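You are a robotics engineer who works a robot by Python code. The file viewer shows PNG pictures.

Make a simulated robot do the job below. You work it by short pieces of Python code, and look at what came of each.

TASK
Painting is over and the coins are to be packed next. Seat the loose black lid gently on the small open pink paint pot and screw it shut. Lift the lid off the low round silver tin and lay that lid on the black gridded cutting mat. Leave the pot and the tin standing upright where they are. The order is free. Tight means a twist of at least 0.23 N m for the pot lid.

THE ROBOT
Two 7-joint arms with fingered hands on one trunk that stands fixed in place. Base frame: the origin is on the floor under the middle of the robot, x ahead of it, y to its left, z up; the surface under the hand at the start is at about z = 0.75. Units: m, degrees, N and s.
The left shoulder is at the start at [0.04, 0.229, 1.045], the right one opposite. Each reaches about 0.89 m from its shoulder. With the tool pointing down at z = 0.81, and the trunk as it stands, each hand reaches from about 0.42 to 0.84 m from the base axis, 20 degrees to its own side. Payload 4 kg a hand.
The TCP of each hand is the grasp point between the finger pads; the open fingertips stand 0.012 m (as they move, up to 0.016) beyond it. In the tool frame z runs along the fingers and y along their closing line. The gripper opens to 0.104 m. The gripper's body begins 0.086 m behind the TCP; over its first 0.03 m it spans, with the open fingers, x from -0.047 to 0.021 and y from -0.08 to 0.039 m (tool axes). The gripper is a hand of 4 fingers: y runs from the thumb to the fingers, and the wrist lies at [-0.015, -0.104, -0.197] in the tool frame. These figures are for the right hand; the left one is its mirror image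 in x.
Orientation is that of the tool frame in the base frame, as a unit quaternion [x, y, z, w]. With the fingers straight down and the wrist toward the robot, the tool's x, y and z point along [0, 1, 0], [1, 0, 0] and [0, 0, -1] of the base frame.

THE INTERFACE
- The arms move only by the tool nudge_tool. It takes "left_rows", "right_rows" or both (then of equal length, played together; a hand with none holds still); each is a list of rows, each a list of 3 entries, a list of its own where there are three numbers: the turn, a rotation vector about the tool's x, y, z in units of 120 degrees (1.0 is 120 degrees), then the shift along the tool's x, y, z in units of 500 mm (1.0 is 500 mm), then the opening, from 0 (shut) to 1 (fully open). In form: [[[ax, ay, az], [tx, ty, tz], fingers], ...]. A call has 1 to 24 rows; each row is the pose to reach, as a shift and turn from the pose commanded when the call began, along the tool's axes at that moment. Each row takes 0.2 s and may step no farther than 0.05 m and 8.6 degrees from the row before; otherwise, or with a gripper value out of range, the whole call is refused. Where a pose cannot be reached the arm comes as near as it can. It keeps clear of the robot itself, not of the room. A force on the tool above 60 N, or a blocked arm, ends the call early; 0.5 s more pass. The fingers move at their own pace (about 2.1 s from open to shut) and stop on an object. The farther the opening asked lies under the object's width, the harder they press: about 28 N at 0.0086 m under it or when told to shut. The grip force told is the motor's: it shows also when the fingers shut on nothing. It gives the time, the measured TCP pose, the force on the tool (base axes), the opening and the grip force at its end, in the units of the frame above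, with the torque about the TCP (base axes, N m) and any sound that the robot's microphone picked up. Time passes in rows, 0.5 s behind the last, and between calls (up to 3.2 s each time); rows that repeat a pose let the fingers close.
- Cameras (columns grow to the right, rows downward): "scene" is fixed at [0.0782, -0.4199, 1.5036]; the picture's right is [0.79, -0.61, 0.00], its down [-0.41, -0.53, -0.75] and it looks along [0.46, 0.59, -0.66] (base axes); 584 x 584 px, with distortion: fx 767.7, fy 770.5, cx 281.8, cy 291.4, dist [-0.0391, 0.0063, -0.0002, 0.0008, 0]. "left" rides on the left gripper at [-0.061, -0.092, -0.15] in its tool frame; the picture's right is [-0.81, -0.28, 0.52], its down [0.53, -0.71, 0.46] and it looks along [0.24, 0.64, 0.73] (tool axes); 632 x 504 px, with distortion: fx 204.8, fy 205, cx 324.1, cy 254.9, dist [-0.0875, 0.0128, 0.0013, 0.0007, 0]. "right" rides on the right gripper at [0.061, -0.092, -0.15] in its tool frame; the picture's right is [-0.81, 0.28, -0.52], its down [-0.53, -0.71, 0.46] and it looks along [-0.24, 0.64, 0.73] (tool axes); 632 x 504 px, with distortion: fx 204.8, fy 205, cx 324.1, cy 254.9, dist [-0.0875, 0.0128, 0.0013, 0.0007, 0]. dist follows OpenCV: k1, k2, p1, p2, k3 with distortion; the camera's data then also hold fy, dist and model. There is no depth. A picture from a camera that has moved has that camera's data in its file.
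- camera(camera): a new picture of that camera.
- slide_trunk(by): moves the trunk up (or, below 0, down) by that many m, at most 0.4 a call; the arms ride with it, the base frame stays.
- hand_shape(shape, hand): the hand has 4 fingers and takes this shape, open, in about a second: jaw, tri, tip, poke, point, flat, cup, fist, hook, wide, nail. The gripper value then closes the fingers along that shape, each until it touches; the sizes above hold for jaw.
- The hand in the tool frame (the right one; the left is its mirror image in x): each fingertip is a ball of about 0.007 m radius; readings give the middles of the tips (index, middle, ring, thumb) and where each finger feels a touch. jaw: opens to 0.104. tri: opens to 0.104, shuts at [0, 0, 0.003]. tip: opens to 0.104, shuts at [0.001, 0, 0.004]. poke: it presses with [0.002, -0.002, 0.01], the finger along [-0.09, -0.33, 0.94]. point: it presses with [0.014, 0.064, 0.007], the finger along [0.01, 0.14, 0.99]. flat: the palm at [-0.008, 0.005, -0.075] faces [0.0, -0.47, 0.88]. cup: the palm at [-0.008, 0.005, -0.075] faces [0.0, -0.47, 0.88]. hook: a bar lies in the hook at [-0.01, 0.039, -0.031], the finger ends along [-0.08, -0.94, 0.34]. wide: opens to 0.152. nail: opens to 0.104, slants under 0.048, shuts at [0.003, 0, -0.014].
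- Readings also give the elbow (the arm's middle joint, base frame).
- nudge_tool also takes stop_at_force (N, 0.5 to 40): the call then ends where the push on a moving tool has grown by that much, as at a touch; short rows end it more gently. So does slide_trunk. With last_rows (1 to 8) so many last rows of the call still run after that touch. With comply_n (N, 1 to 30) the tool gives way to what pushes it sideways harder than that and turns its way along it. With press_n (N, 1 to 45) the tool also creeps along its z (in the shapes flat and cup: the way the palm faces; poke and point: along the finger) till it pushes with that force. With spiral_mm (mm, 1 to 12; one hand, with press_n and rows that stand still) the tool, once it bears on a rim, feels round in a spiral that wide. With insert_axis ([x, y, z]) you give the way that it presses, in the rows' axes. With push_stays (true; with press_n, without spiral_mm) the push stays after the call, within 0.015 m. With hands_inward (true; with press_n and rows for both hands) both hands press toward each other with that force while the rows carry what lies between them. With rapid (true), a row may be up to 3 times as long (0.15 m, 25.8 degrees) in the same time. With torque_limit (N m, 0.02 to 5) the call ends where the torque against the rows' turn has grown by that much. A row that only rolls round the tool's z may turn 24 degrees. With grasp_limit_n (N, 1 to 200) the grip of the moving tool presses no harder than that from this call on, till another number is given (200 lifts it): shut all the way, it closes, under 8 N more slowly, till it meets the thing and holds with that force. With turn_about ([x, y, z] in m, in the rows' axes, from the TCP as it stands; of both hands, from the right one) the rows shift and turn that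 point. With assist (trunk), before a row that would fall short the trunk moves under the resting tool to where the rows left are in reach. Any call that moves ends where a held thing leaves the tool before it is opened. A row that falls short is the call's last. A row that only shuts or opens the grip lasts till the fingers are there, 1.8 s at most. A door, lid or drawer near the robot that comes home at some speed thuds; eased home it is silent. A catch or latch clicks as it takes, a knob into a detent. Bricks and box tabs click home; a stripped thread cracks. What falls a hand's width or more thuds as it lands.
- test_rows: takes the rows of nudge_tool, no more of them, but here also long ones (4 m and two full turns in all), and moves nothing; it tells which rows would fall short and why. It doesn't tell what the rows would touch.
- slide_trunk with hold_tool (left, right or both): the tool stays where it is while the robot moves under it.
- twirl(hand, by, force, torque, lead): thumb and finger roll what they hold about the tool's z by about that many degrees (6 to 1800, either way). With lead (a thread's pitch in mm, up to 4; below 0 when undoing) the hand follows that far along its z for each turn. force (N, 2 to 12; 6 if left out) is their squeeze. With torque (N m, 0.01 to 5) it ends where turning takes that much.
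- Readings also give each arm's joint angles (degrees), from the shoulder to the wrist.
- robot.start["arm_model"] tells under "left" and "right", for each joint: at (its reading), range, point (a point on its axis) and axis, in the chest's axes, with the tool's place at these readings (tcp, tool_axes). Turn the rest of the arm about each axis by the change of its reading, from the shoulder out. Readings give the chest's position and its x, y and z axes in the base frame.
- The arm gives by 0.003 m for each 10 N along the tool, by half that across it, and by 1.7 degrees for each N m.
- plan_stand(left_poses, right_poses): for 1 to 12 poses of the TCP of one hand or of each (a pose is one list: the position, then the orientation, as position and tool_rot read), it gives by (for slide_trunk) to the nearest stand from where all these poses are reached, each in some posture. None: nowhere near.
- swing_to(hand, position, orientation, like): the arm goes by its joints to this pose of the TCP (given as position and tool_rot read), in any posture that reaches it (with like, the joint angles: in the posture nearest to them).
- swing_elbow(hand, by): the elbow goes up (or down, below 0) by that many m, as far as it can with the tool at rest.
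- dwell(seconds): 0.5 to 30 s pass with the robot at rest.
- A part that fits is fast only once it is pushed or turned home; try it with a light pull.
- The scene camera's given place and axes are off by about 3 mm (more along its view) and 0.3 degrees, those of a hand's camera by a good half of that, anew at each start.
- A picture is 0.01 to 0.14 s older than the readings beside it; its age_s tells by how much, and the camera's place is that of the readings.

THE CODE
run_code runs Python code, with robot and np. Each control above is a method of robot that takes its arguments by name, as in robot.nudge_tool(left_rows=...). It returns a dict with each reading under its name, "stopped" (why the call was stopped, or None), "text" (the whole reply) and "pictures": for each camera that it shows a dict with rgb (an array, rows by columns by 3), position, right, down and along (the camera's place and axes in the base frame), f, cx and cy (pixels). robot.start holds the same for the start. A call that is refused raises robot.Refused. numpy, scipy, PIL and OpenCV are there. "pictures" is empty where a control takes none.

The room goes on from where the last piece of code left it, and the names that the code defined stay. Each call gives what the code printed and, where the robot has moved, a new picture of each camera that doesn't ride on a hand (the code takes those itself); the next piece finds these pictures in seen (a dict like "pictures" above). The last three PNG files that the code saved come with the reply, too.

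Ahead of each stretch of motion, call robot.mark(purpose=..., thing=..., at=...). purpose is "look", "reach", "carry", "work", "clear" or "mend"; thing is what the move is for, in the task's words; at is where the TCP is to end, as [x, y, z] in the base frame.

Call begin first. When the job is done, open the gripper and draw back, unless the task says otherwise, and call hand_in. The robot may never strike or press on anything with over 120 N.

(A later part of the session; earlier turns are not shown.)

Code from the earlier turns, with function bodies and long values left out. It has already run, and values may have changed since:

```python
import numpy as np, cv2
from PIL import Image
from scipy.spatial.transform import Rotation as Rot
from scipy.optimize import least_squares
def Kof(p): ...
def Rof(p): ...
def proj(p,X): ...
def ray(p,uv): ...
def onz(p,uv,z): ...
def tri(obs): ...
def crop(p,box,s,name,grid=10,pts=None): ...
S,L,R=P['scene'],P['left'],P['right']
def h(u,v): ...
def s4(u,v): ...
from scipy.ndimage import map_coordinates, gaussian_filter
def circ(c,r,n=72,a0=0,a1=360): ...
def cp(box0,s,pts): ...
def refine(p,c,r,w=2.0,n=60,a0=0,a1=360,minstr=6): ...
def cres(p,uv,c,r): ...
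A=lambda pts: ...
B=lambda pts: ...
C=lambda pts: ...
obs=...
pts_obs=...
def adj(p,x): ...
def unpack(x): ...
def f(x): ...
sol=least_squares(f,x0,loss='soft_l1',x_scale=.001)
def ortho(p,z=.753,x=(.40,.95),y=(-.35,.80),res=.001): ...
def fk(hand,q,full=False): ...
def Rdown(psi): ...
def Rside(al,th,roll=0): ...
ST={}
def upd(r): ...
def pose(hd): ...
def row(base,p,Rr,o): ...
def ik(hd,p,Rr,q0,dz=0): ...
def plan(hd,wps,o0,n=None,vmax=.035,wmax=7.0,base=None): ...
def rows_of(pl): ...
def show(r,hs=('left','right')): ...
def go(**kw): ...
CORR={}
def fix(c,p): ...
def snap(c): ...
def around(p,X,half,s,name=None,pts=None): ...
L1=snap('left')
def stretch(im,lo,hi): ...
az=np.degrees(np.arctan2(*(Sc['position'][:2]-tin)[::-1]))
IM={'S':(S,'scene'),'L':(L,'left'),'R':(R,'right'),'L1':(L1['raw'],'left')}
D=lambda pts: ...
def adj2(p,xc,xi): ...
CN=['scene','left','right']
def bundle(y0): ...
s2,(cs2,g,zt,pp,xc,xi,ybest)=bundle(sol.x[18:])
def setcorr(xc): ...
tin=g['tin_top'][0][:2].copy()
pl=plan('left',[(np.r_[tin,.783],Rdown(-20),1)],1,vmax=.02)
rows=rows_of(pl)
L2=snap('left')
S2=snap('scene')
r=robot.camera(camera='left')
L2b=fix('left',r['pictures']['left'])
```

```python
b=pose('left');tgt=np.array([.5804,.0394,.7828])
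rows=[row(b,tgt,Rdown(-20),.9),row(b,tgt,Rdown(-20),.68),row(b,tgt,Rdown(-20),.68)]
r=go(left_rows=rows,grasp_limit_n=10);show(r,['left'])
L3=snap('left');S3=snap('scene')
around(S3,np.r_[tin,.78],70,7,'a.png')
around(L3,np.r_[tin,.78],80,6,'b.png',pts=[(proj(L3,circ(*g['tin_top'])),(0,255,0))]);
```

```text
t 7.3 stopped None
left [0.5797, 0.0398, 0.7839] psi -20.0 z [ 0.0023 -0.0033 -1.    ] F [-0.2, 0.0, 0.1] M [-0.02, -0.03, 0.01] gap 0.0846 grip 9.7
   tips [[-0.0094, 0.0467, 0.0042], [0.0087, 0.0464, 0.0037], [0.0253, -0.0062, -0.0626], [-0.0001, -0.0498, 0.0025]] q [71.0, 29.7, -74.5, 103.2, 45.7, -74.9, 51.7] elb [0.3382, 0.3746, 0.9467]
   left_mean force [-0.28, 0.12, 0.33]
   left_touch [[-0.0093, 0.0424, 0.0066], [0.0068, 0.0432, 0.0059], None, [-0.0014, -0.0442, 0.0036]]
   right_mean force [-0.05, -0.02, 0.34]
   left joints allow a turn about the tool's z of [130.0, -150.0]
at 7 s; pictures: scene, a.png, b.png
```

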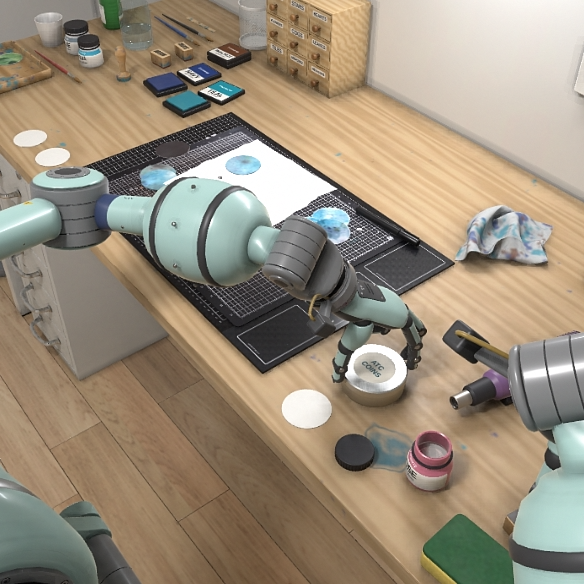

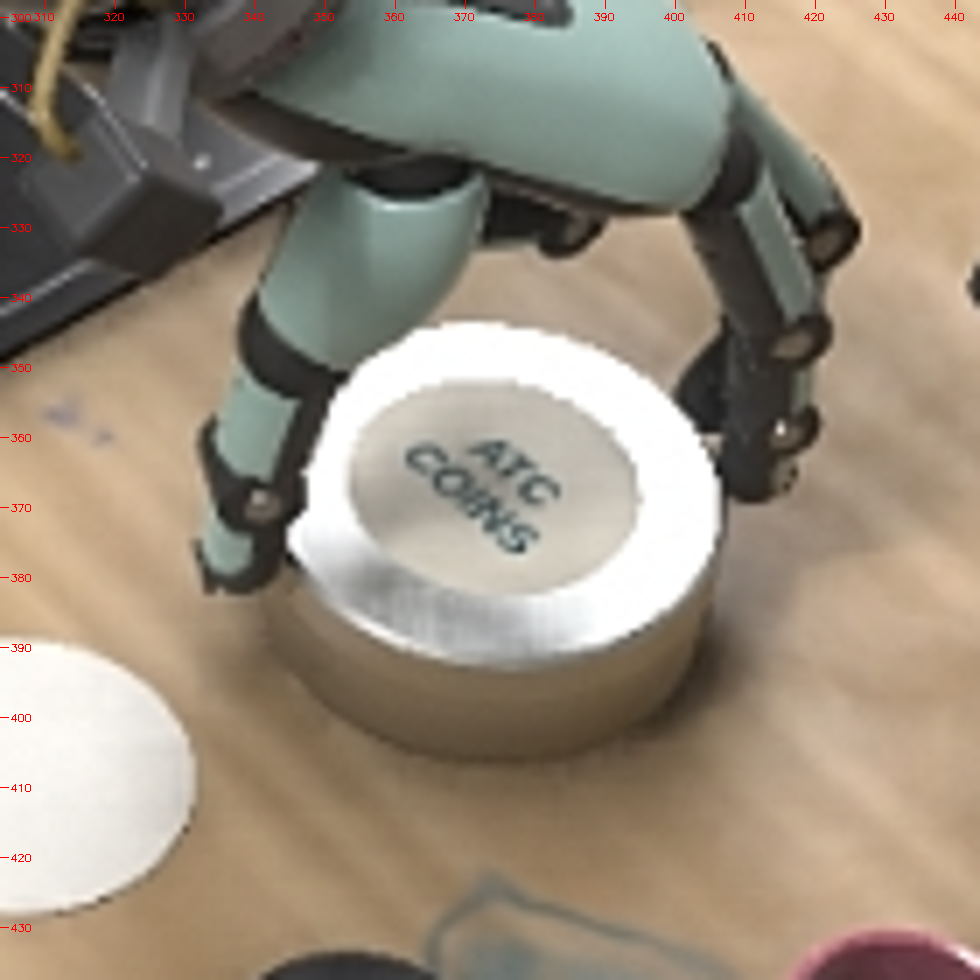

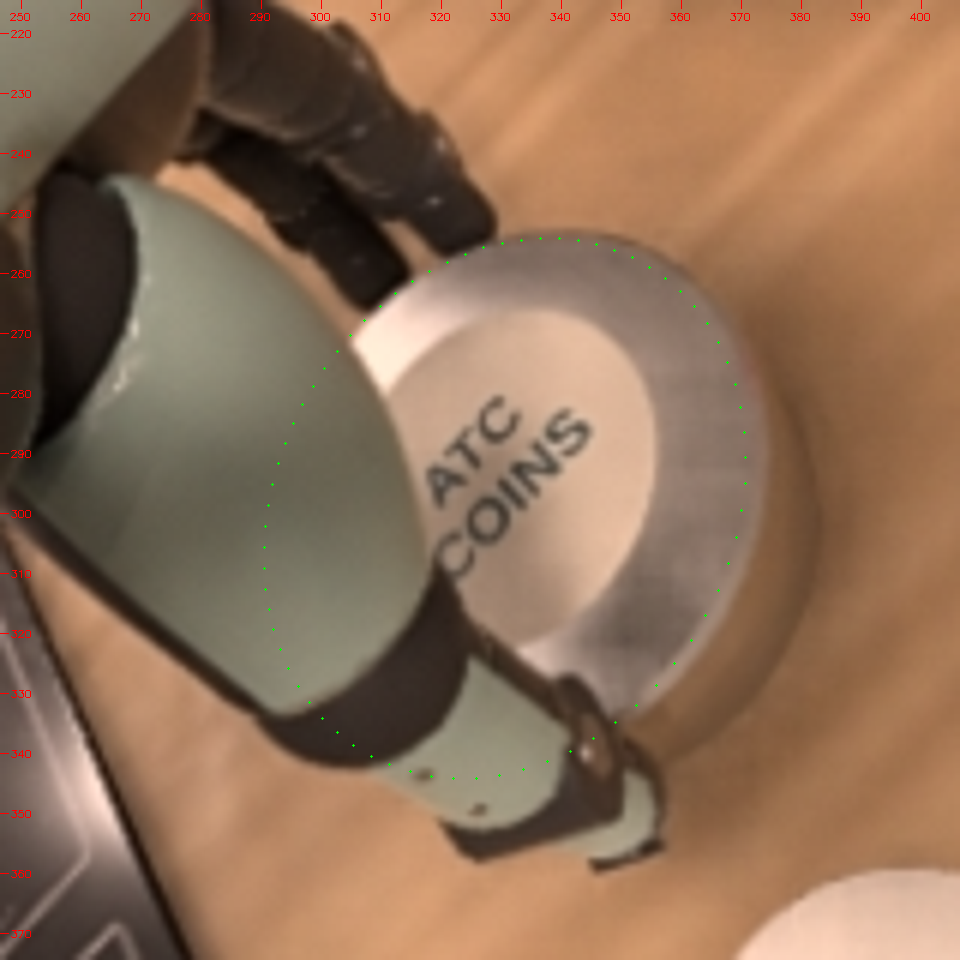

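```python
robot.mark(purpose='carry',thing='lid of the low round silver tin',at=[.572,.30,.768])
rows=[[[0,0,0],[0,0,-d/.5],.68] for d in(.002,.005,.009,.014,.020)]
r=go(left_rows=rows);show(r,['left'])
L4=snap('left');S4=snap('scene')
around(S4,np.r_[tin,.78],70,7,'a.png',pts=[(proj(S4,circ(*g['tin_bot'])),(0,255,0))])
around(L4,np.r_[tin,.78],80,6,'b.png',pts=[(proj(L4,circ(*g['tin_bot'])),(0,255,0))]);
```

```text
t 8.7 stopped None
left [0.5809, 0.0398, 0.8025] psi -20.0 z [ 0.0011 -0.0016 -1.    ] F [1.2, -0.8, -0.8] M [0.0, -0.02, -0.02] gap 0.0841 grip 9.8
   tips [[-0.0094, 0.0467, 0.0042], [0.0087, 0.0464, 0.0037], [0.026, -0.0054, -0.0656], [-0.0001, -0.0498, 0.0025]] q [72.6, 29.5, -73.4, 103.7, 47.6, -76.7, 51.3] elb [0.3405, 0.3728, 0.9568]
   left_touch [[-0.009, 0.0416, 0.0048], [0.0074, 0.0417, 0.0067], None, [0.0001, -0.0432, 0.0036]]
   left joints allow a turn about the tool's z of [130.0, -150.0]
at 9 s; pictures: scene, a.png, b.png
```

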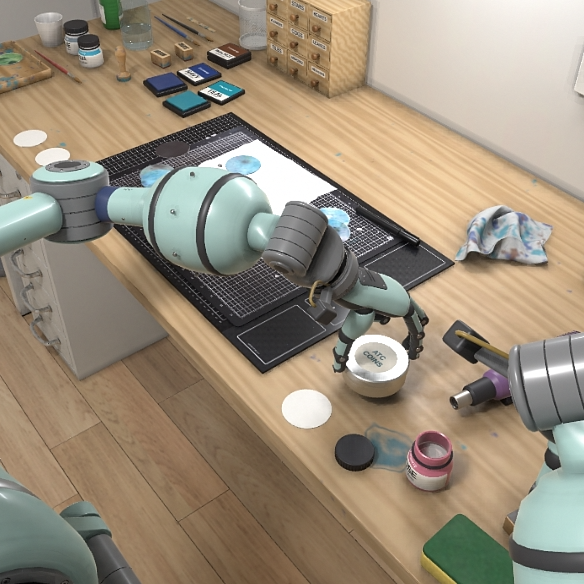

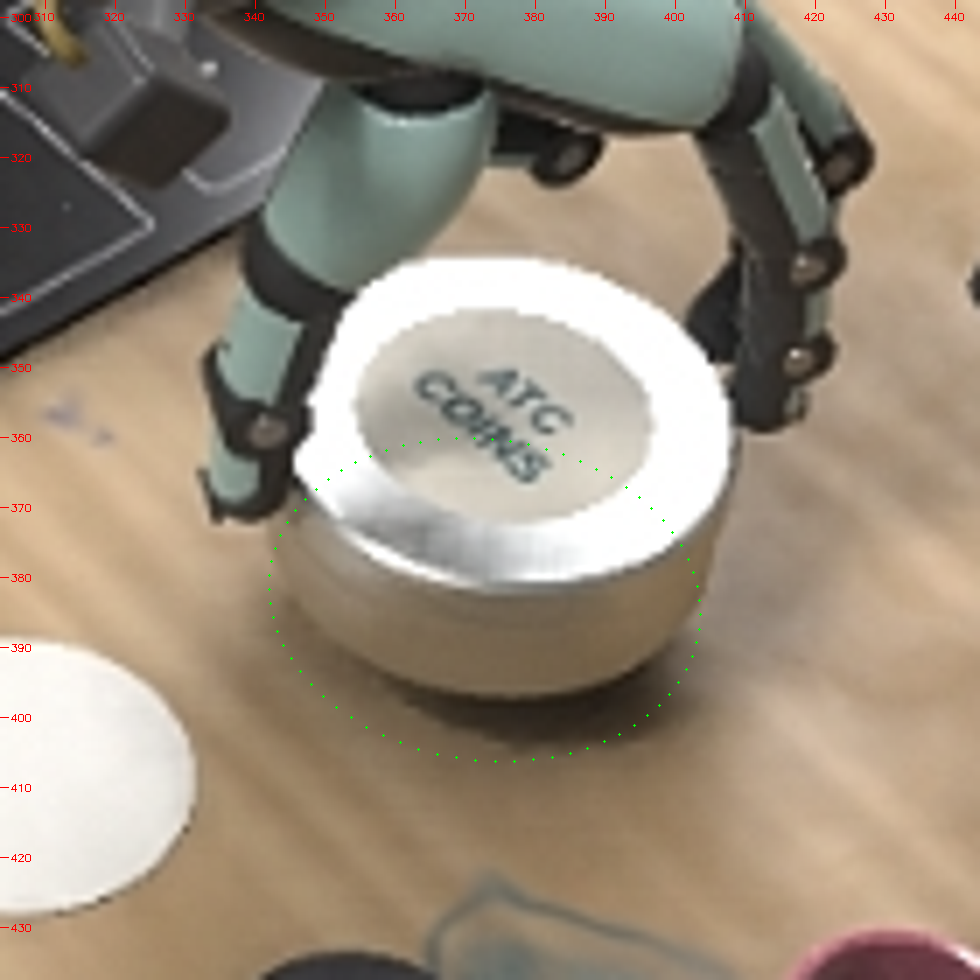

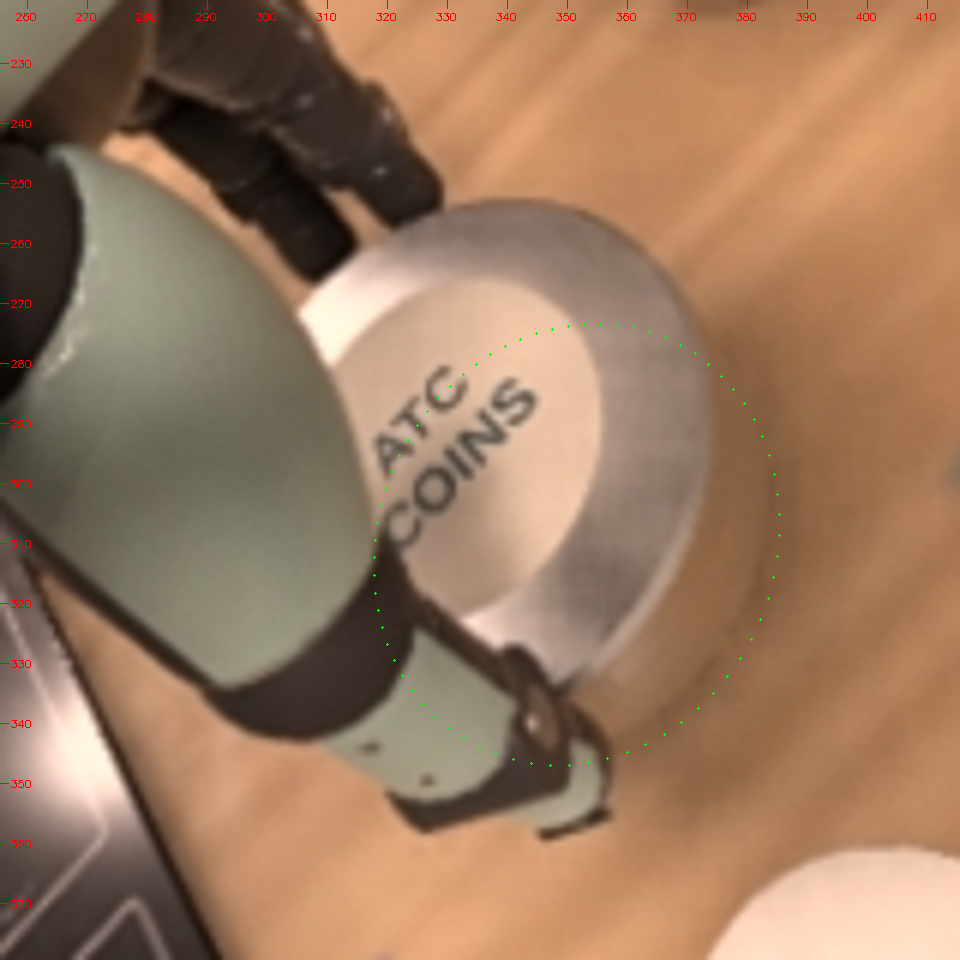

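```python
L5=snap('left');S5=snap('scene');R5=snap('right')
a=crop(S5,(330,325,420,412),10,None); b=crop(S3,(330,325,420,412),10,None)
Image.fromarray(np.hstack([stretch(a,50,190),stretch(b,50,190)])).save('a.png')
a=crop(L5,(310,245,400,355),9,None); b=crop(L3,(310,245,400,355),9,None)
Image.fromarray(np.hstack([stretch(a,50,190),stretch(b,50,190)])).save('b.png')
around(R5,np.r_[tin,.79],50,10,'c.png')
print(np.abs(S5['rgb'].astype(int)-S4['rgb'])[330:410,335:415].mean())
for nm,im in(('S3',S3),('S4',S4),('S5',S5)):
    col=im['rgb'].astype(float).mean(2)[376:410,370:383].mean(1);print(nm,col.round(0))
```

```text
0.7567708333333333
S3 [176. 205. 204. 203. 199. 199. 199. 210. 204. 193. 187. 186. 185. 181.
 179. 161. 140. 115.  98.  99.  98.  98.  92.  89.  86.  82.  78.  75.
  73.  70.  63.  78.  89.  93.]
S4 [206. 198. 195. 196. 205. 145. 123.  95.  97.  97.  95.  95.  98.  97.
  97.  97.  98.  98.  97.  97.  99.  59.  32.  38.  40.  43.  51.  61.
  77.  85.  92.  96.  99. 102.]
S5 [206. 198. 194. 196. 205. 145. 123.  95.  97.  97.  95.  95.  98.  97.
  96.  97.  98.  98.  97.  97.  99.  59.  33.  38.  39.  42.  51.  60.
  77.  85.  92.  96.  99. 102.]
at 9 s; pictures: a.png, b.png, c.png
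```

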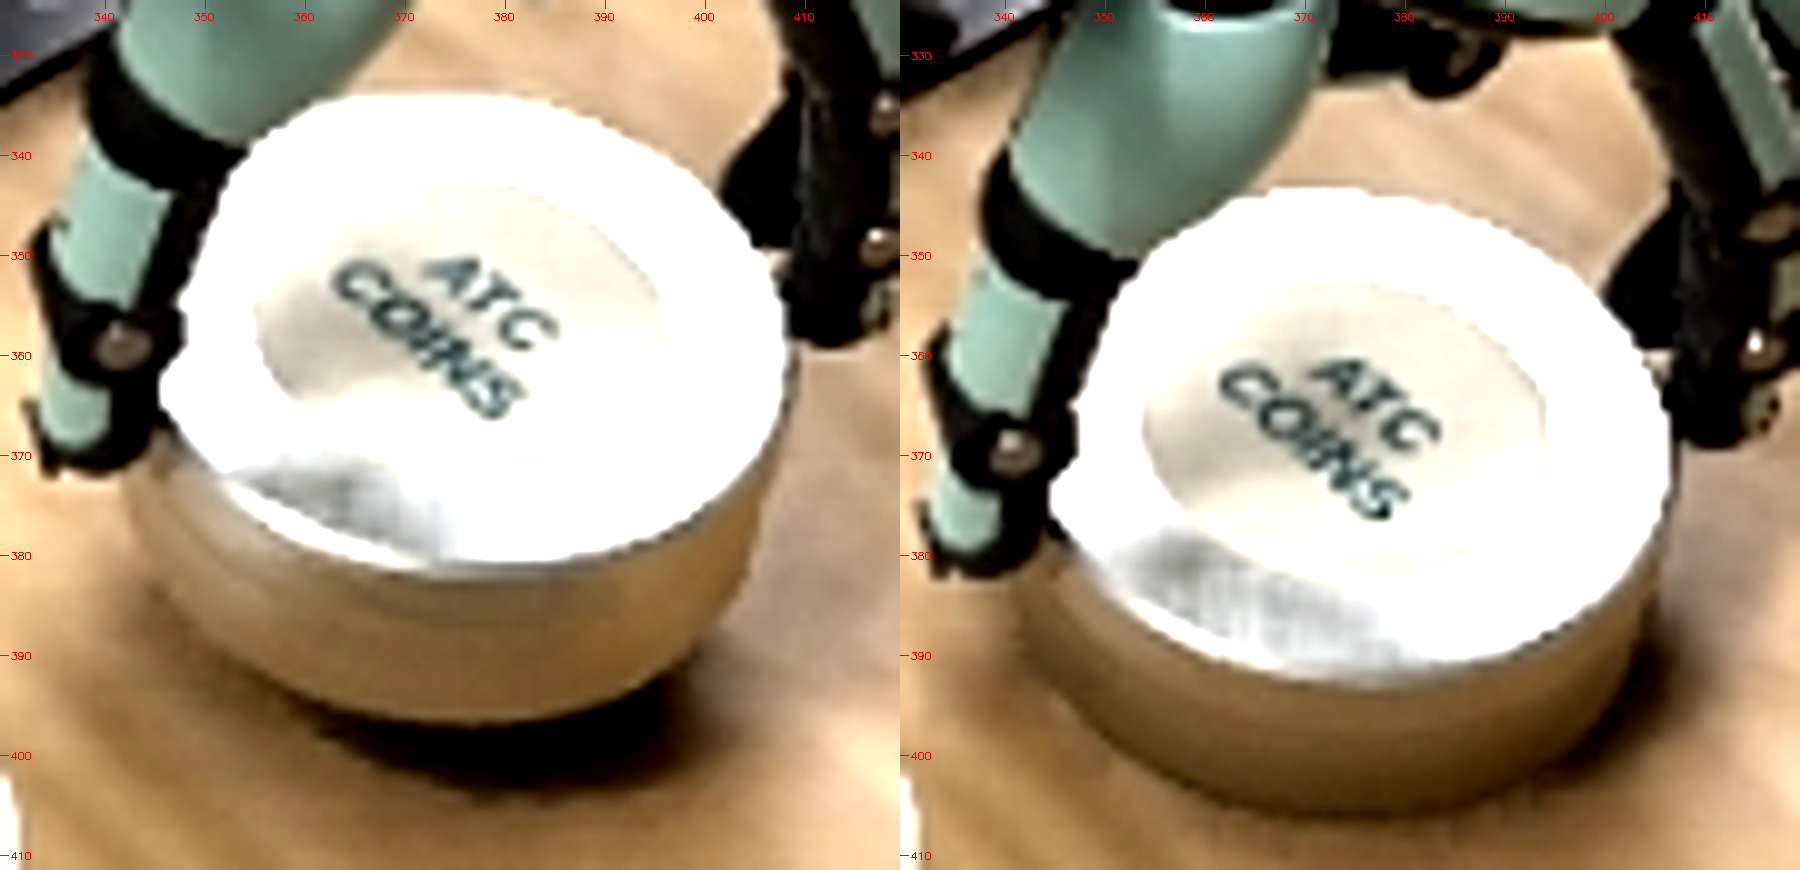

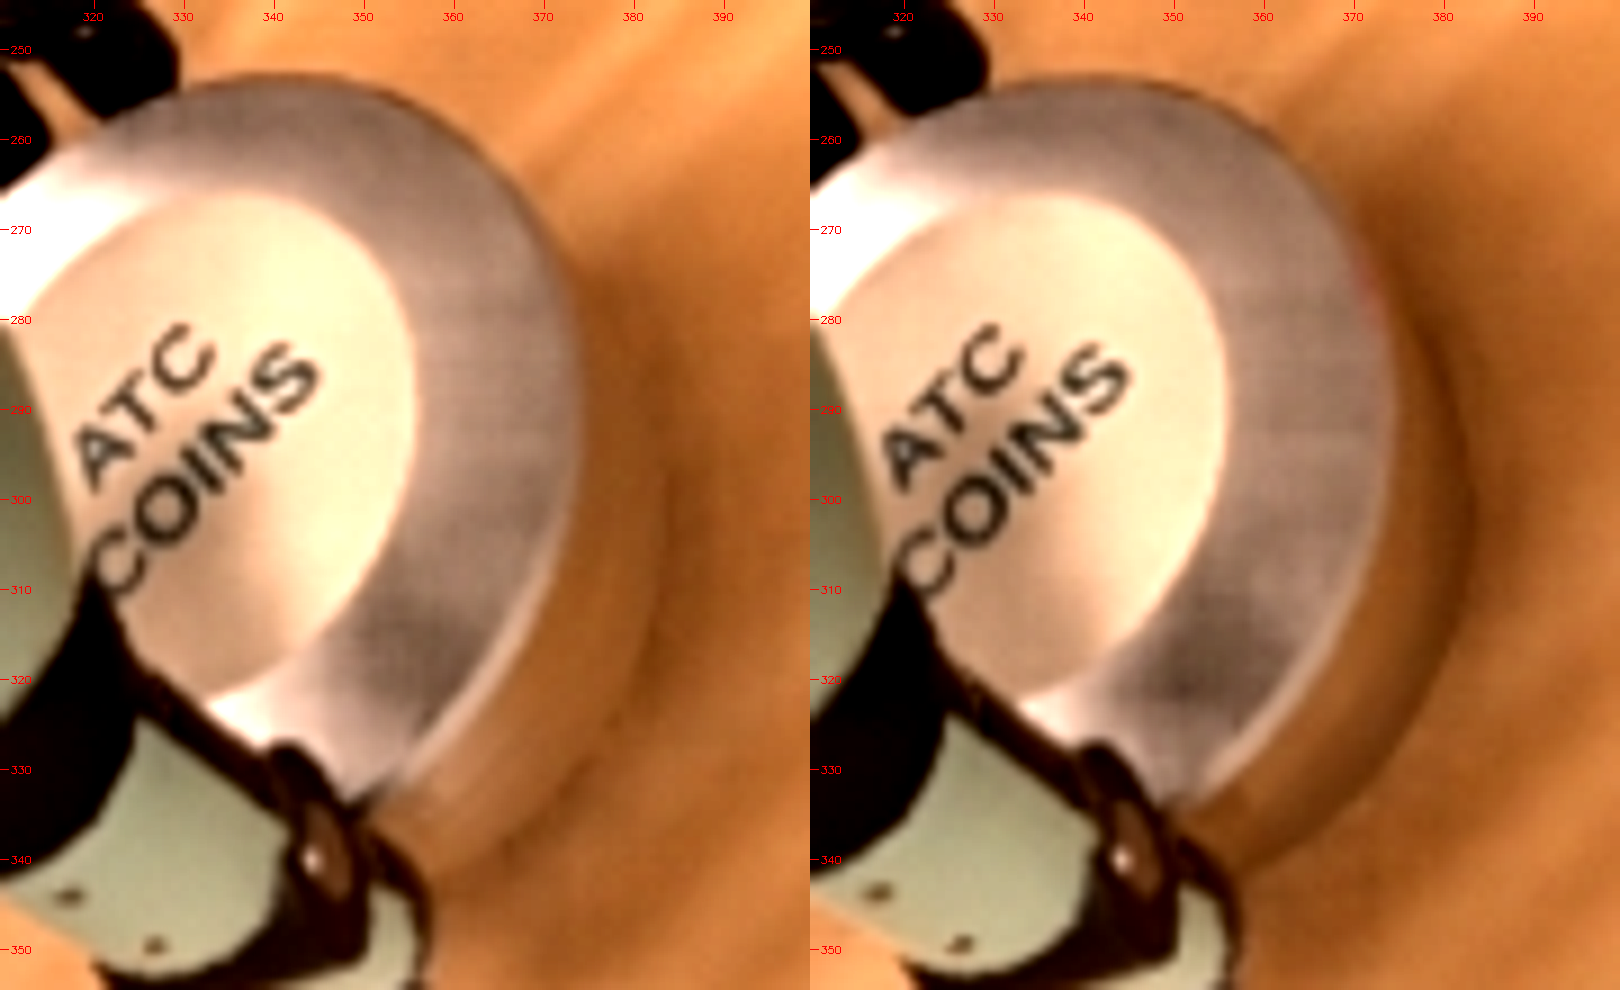

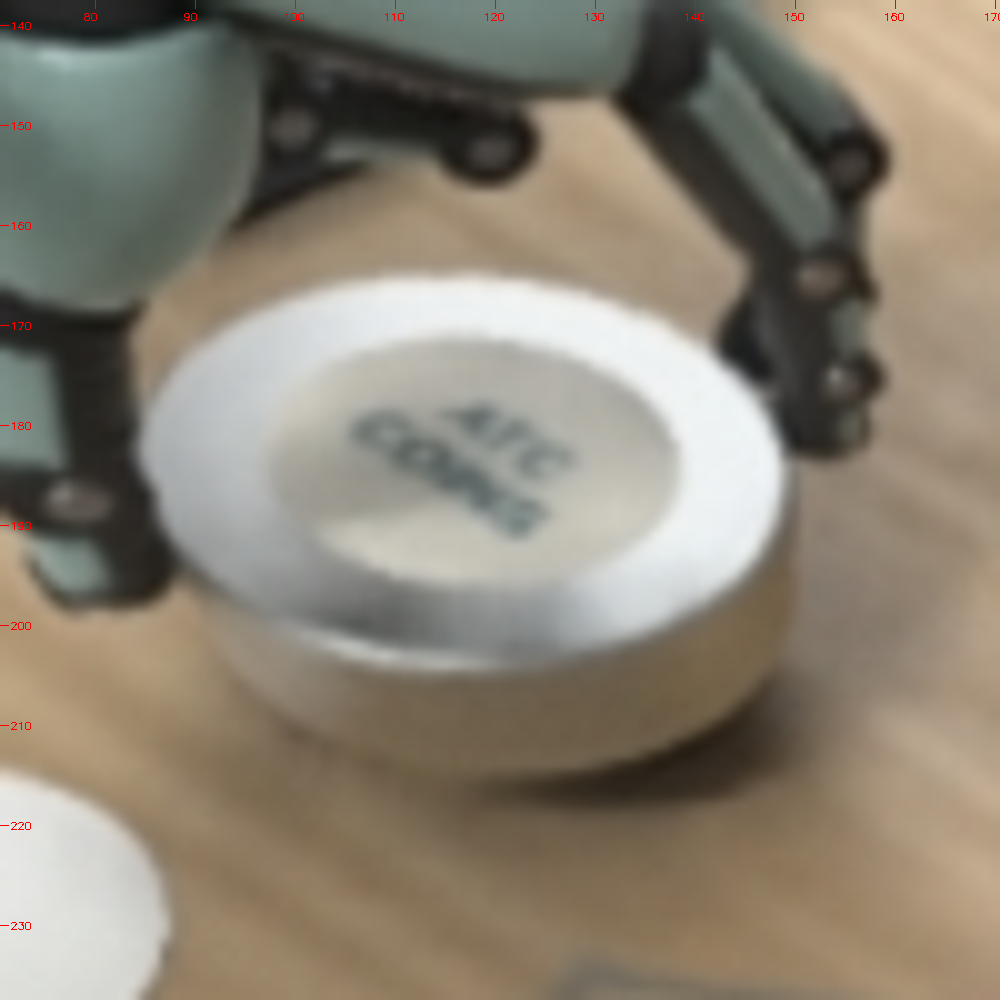

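```python
def toolpose(p):
    # tool pose from a hand camera's raw data
    return None
pL,RL=pose('left')
def T(X): return RL.inv().apply(X-pL)
for nm,a,b in [('idxPIP',(419,335.5),(152.5,165)),('idxDIP',(418,349),(155.5,175.5)),('midPIP',(424,320.5),(155.5,154)),('ringPIP',(385.5,319.5),(119.5,152.5)),('thIP',(341.5,359),(78,187.5))]:
    X,e=tri([(S5,a),(R5,b)]);print(nm,T(X),e)
def axes_pts(p,pos,Rr,lst):
    return proj(p,pos+Rr.apply(np.array(lst)))
tips=np.array(ST['left_fingertips'])
crop(S5,(230,185,440,410),5,'a.png',pts=[(axes_pts(S5,pL,RL,np.r_[tips,[[-.061,-.092,-.15],[.015,-.104,-.197],[.008,.005,-.075]]]),(255,0,0))])
crop(R5,(0,0,200,225),5,'b.png',pts=[(axes_pts(R5,pL,RL,np.r_[tips,[[.008,.005,-.075]]]),(255,0,0))])
for z in np.arange(.804,.765,-.002):
    uv=proj(S5,circ(np.r_[.5805,.0395,z],.042,40,az-25,az+25))
    print(round(z,4),map_coordinates(S5['rgb'].astype(float).mean(2),[uv[:,1],uv[:,0]],order=1).mean().round(1),end=' | ')
```

```text
idxPIP [-0.0285  0.0409 -0.051 ] [array([ 0.06, -0.24]), array([-0.02,  0.2 ])]
idxDIP [-0.0194  0.048  -0.0173] [array([ 0.01, -0.52]), array([0.07, 0.4 ])]
midPIP [-0.0105  0.0554 -0.0543] [array([-0.19,  0.36]), array([ 0.11, -0.29])]
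ringPIP [ 0.012   0.0149 -0.0477] [array([-0.07,  0.23]), array([ 0.03, -0.2 ])]
thIP [-0.0114 -0.0509 -0.0234] [array([-0.02, -0.33]), array([0.13, 0.3 ])]
0.804 193.4 | 0.802 168.7 | 0.8 118.6 | 0.798 104.7 | 0.796 101.9 | 0.794 100.0 | 0.792 99.9 | 0.79 101.4 | 0.788 100.2 | 0.786 99.1 | 0.784 99.3 | 0.782 99.7 | 0.78 99.2 | 0.778 98.4 | 0.776 98.9 | 0.774 74.2 | 0.772 45.9 | 0.77 47.4 | 0.768 51.5 | 0.766 59.1 |
at 9 s; pictures: a.png, b.png
```

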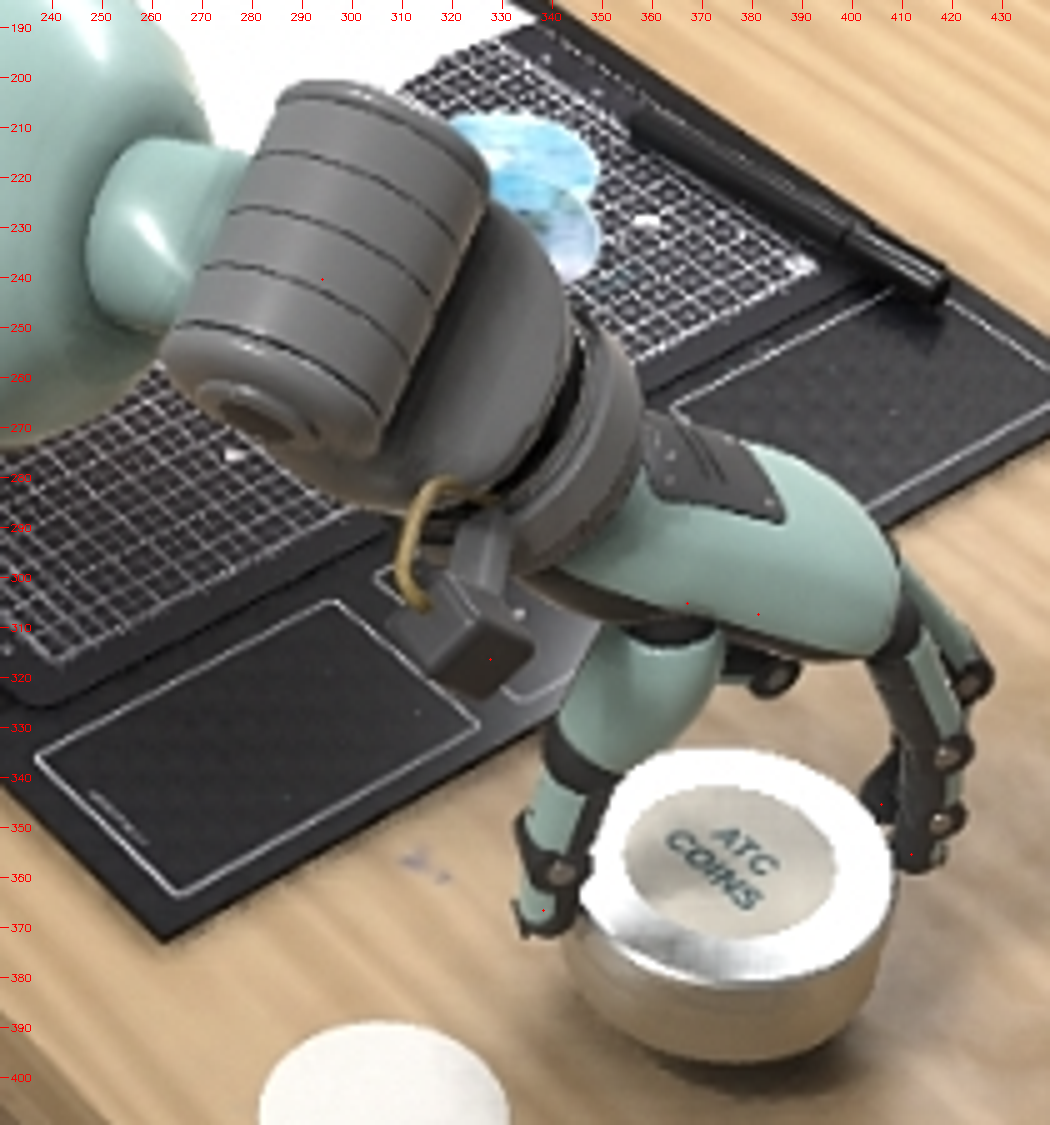

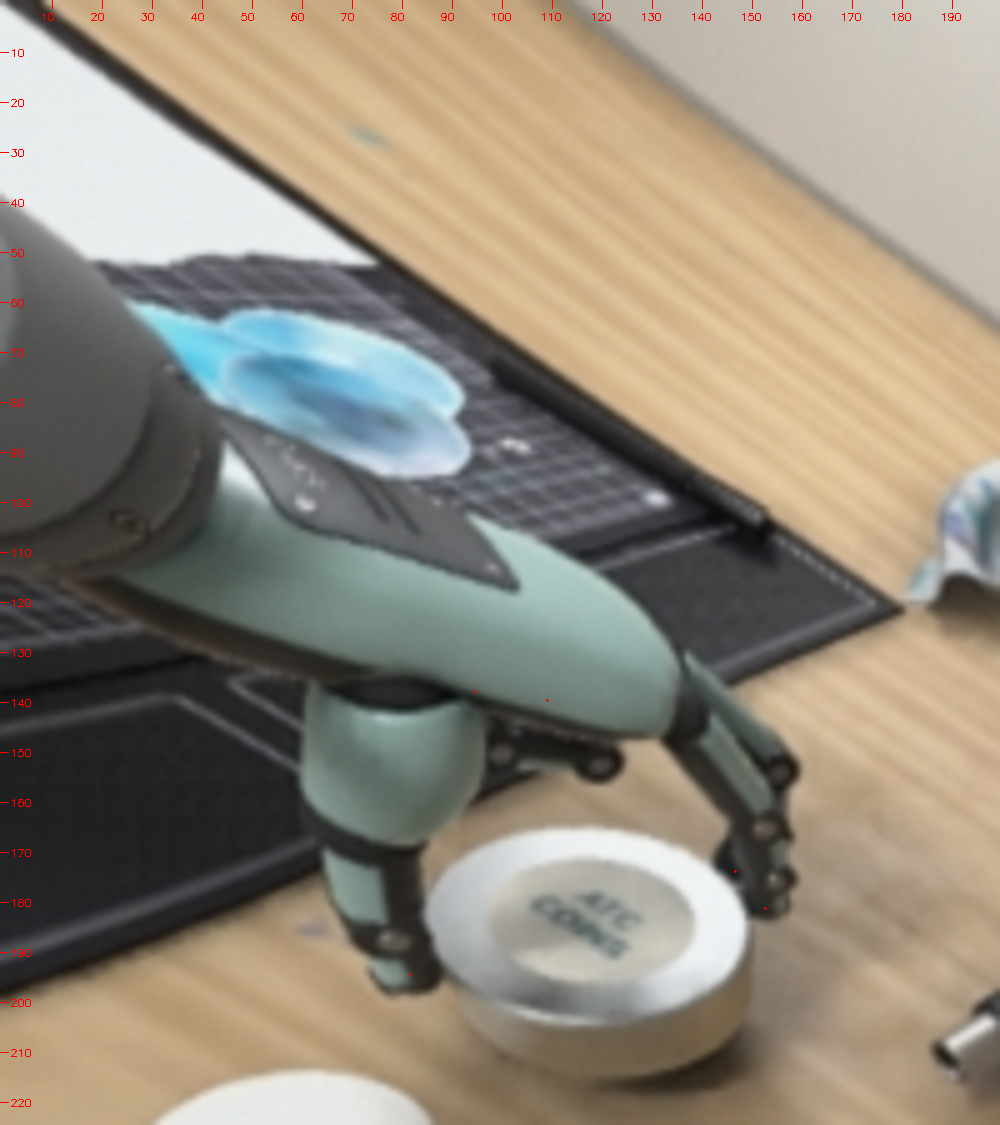

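```python
def handmodel(gap=.084,shape='tri',hand='left'):
    # capsules in the left tool frame; mirrored for the right
    t=gap/2+.007; k=(t-.049)
    C={}
    th=[([0,-t-.001,.003],.007),([-.001,-.052-.65*k,-.022],.0095),([-.001,-.047-.3*k,-.052],.012),([0,-.032,-.088],.016)]
    xi=-.009 if shape!='tip' else -.001
    ix=[([xi,t-.002,.004],.007),([xi*.75-.005,.051+.8*k,-.012],.0075),([xi*.45-.011,.047+.5*k,-.038],.008),([-.014,.022,-.078],.010)]
    if shape=='tip': md=[([.009,-.004,-.062],.007),([.008,-.002,-.043],.0075),([.007,.024,-.038],.008),([.005,.027,-.085],.010)]
    else: md=[([.009,t-.002,.004],.007),([.008,.055+.8*k,-.013],.0075),([.007,.058+.5*k,-.040],.008),([.005,.027,-.085],.010)]
    rg=[([.026,-.0054,-.064],.007),([.026,-.003,-.046],.0075),([.026,.022,-.041],.008),([.027,.025,-.085],.010)]
    for nm,ch in(('th',th),('ix',ix),('md',md),('rg',rg)):
        for i in range(3): C[nm+str(i)]=(ch[i],ch[i+1])
    C['p0']=(([-.009,.016,-.086],.014),([-.004,-.052,-.128],.016));C['p1']=(([.012,.02,-.092],.015),([.012,-.055,-.128],.02));C['p2']=(([.033,.014,-.092],.014),([.032,-.052,-.128],.015))
    C['fl']=(([.015,-.062,-.142],.036),([.015,-.078,-.163],.044));C['wr']=(([.015,-.078,-.163],.044),([.015,-.104,-.197],.048))
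    C['cam']=(([-.063,-.098,-.157],.018),([-.066,-.106,-.166],.018));C['br']=(([-.064,-.102,-.162],.009),([-.025,-.075,-.160],.009))
    out=[];nms=[]
    for nm,((a,ra),(b,rb)) in C.items():
        a=np.array(a);b=np.array(b);n=max(2,int(np.linalg.norm(a-b)/.004)+1)
        for s in np.linspace(0,1,n): out.append(np.r_[a+(b-a)*s,ra+(rb-ra)*s]);nms.append(nm)
    out=np.array(out)
    if hand=='right': out[:,0]*=-1
    return out,nms
def place(m,p,Rr): o=m.copy();o[:,:3]=p+Rr.apply(m[:,:3]);return o
def drawm(p,W,box,s,name=None,col=(255,0,0)):
    im=crop(p,box,s,None);mask=np.zeros(im.shape[:2],np.uint8)
    for w in W:
        d=w[:3]-p['position'];D=np.linalg.norm(d);d/=D
        if d@p['along']<.3 or D<w[3]*1.5: continue
        e1=np.cross(d,[0,0,1.]);e1/=np.linalg.norm(e1);e2=np.cross(d,e1);a=np.linspace(0,2*np.pi,20)
        uv=proj(p,w[:3]+w[3]*(np.outer(np.cos(a),e1)+np.outer(np.sin(a),e2)))
        cv2.fillPoly(mask,[((uv-box[:2]+.5)*s).astype(np.int32)],255)
    cn,_=cv2.findContours(mask,cv2.RETR_LIST,cv2.CHAIN_APPROX_NONE);cv2.drawContours(im,cn,-1,col,1)
    if name: Image.fromarray(im).save(name)
    return im
m,nms=handmodel();W=place(m,pL,RL)
drawm(S5,W,(230,185,440,410),5,'a.png');drawm(R5,W,(0,0,200,225),5,'b.png')
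drawm(L5,W[[not n.startswith(('cam','br','fl','wr')) for n in nms]],(170,180,390,390),5,'c.png');
```

```text
at 9 s; pictures: a.png, b.png, c.png
```

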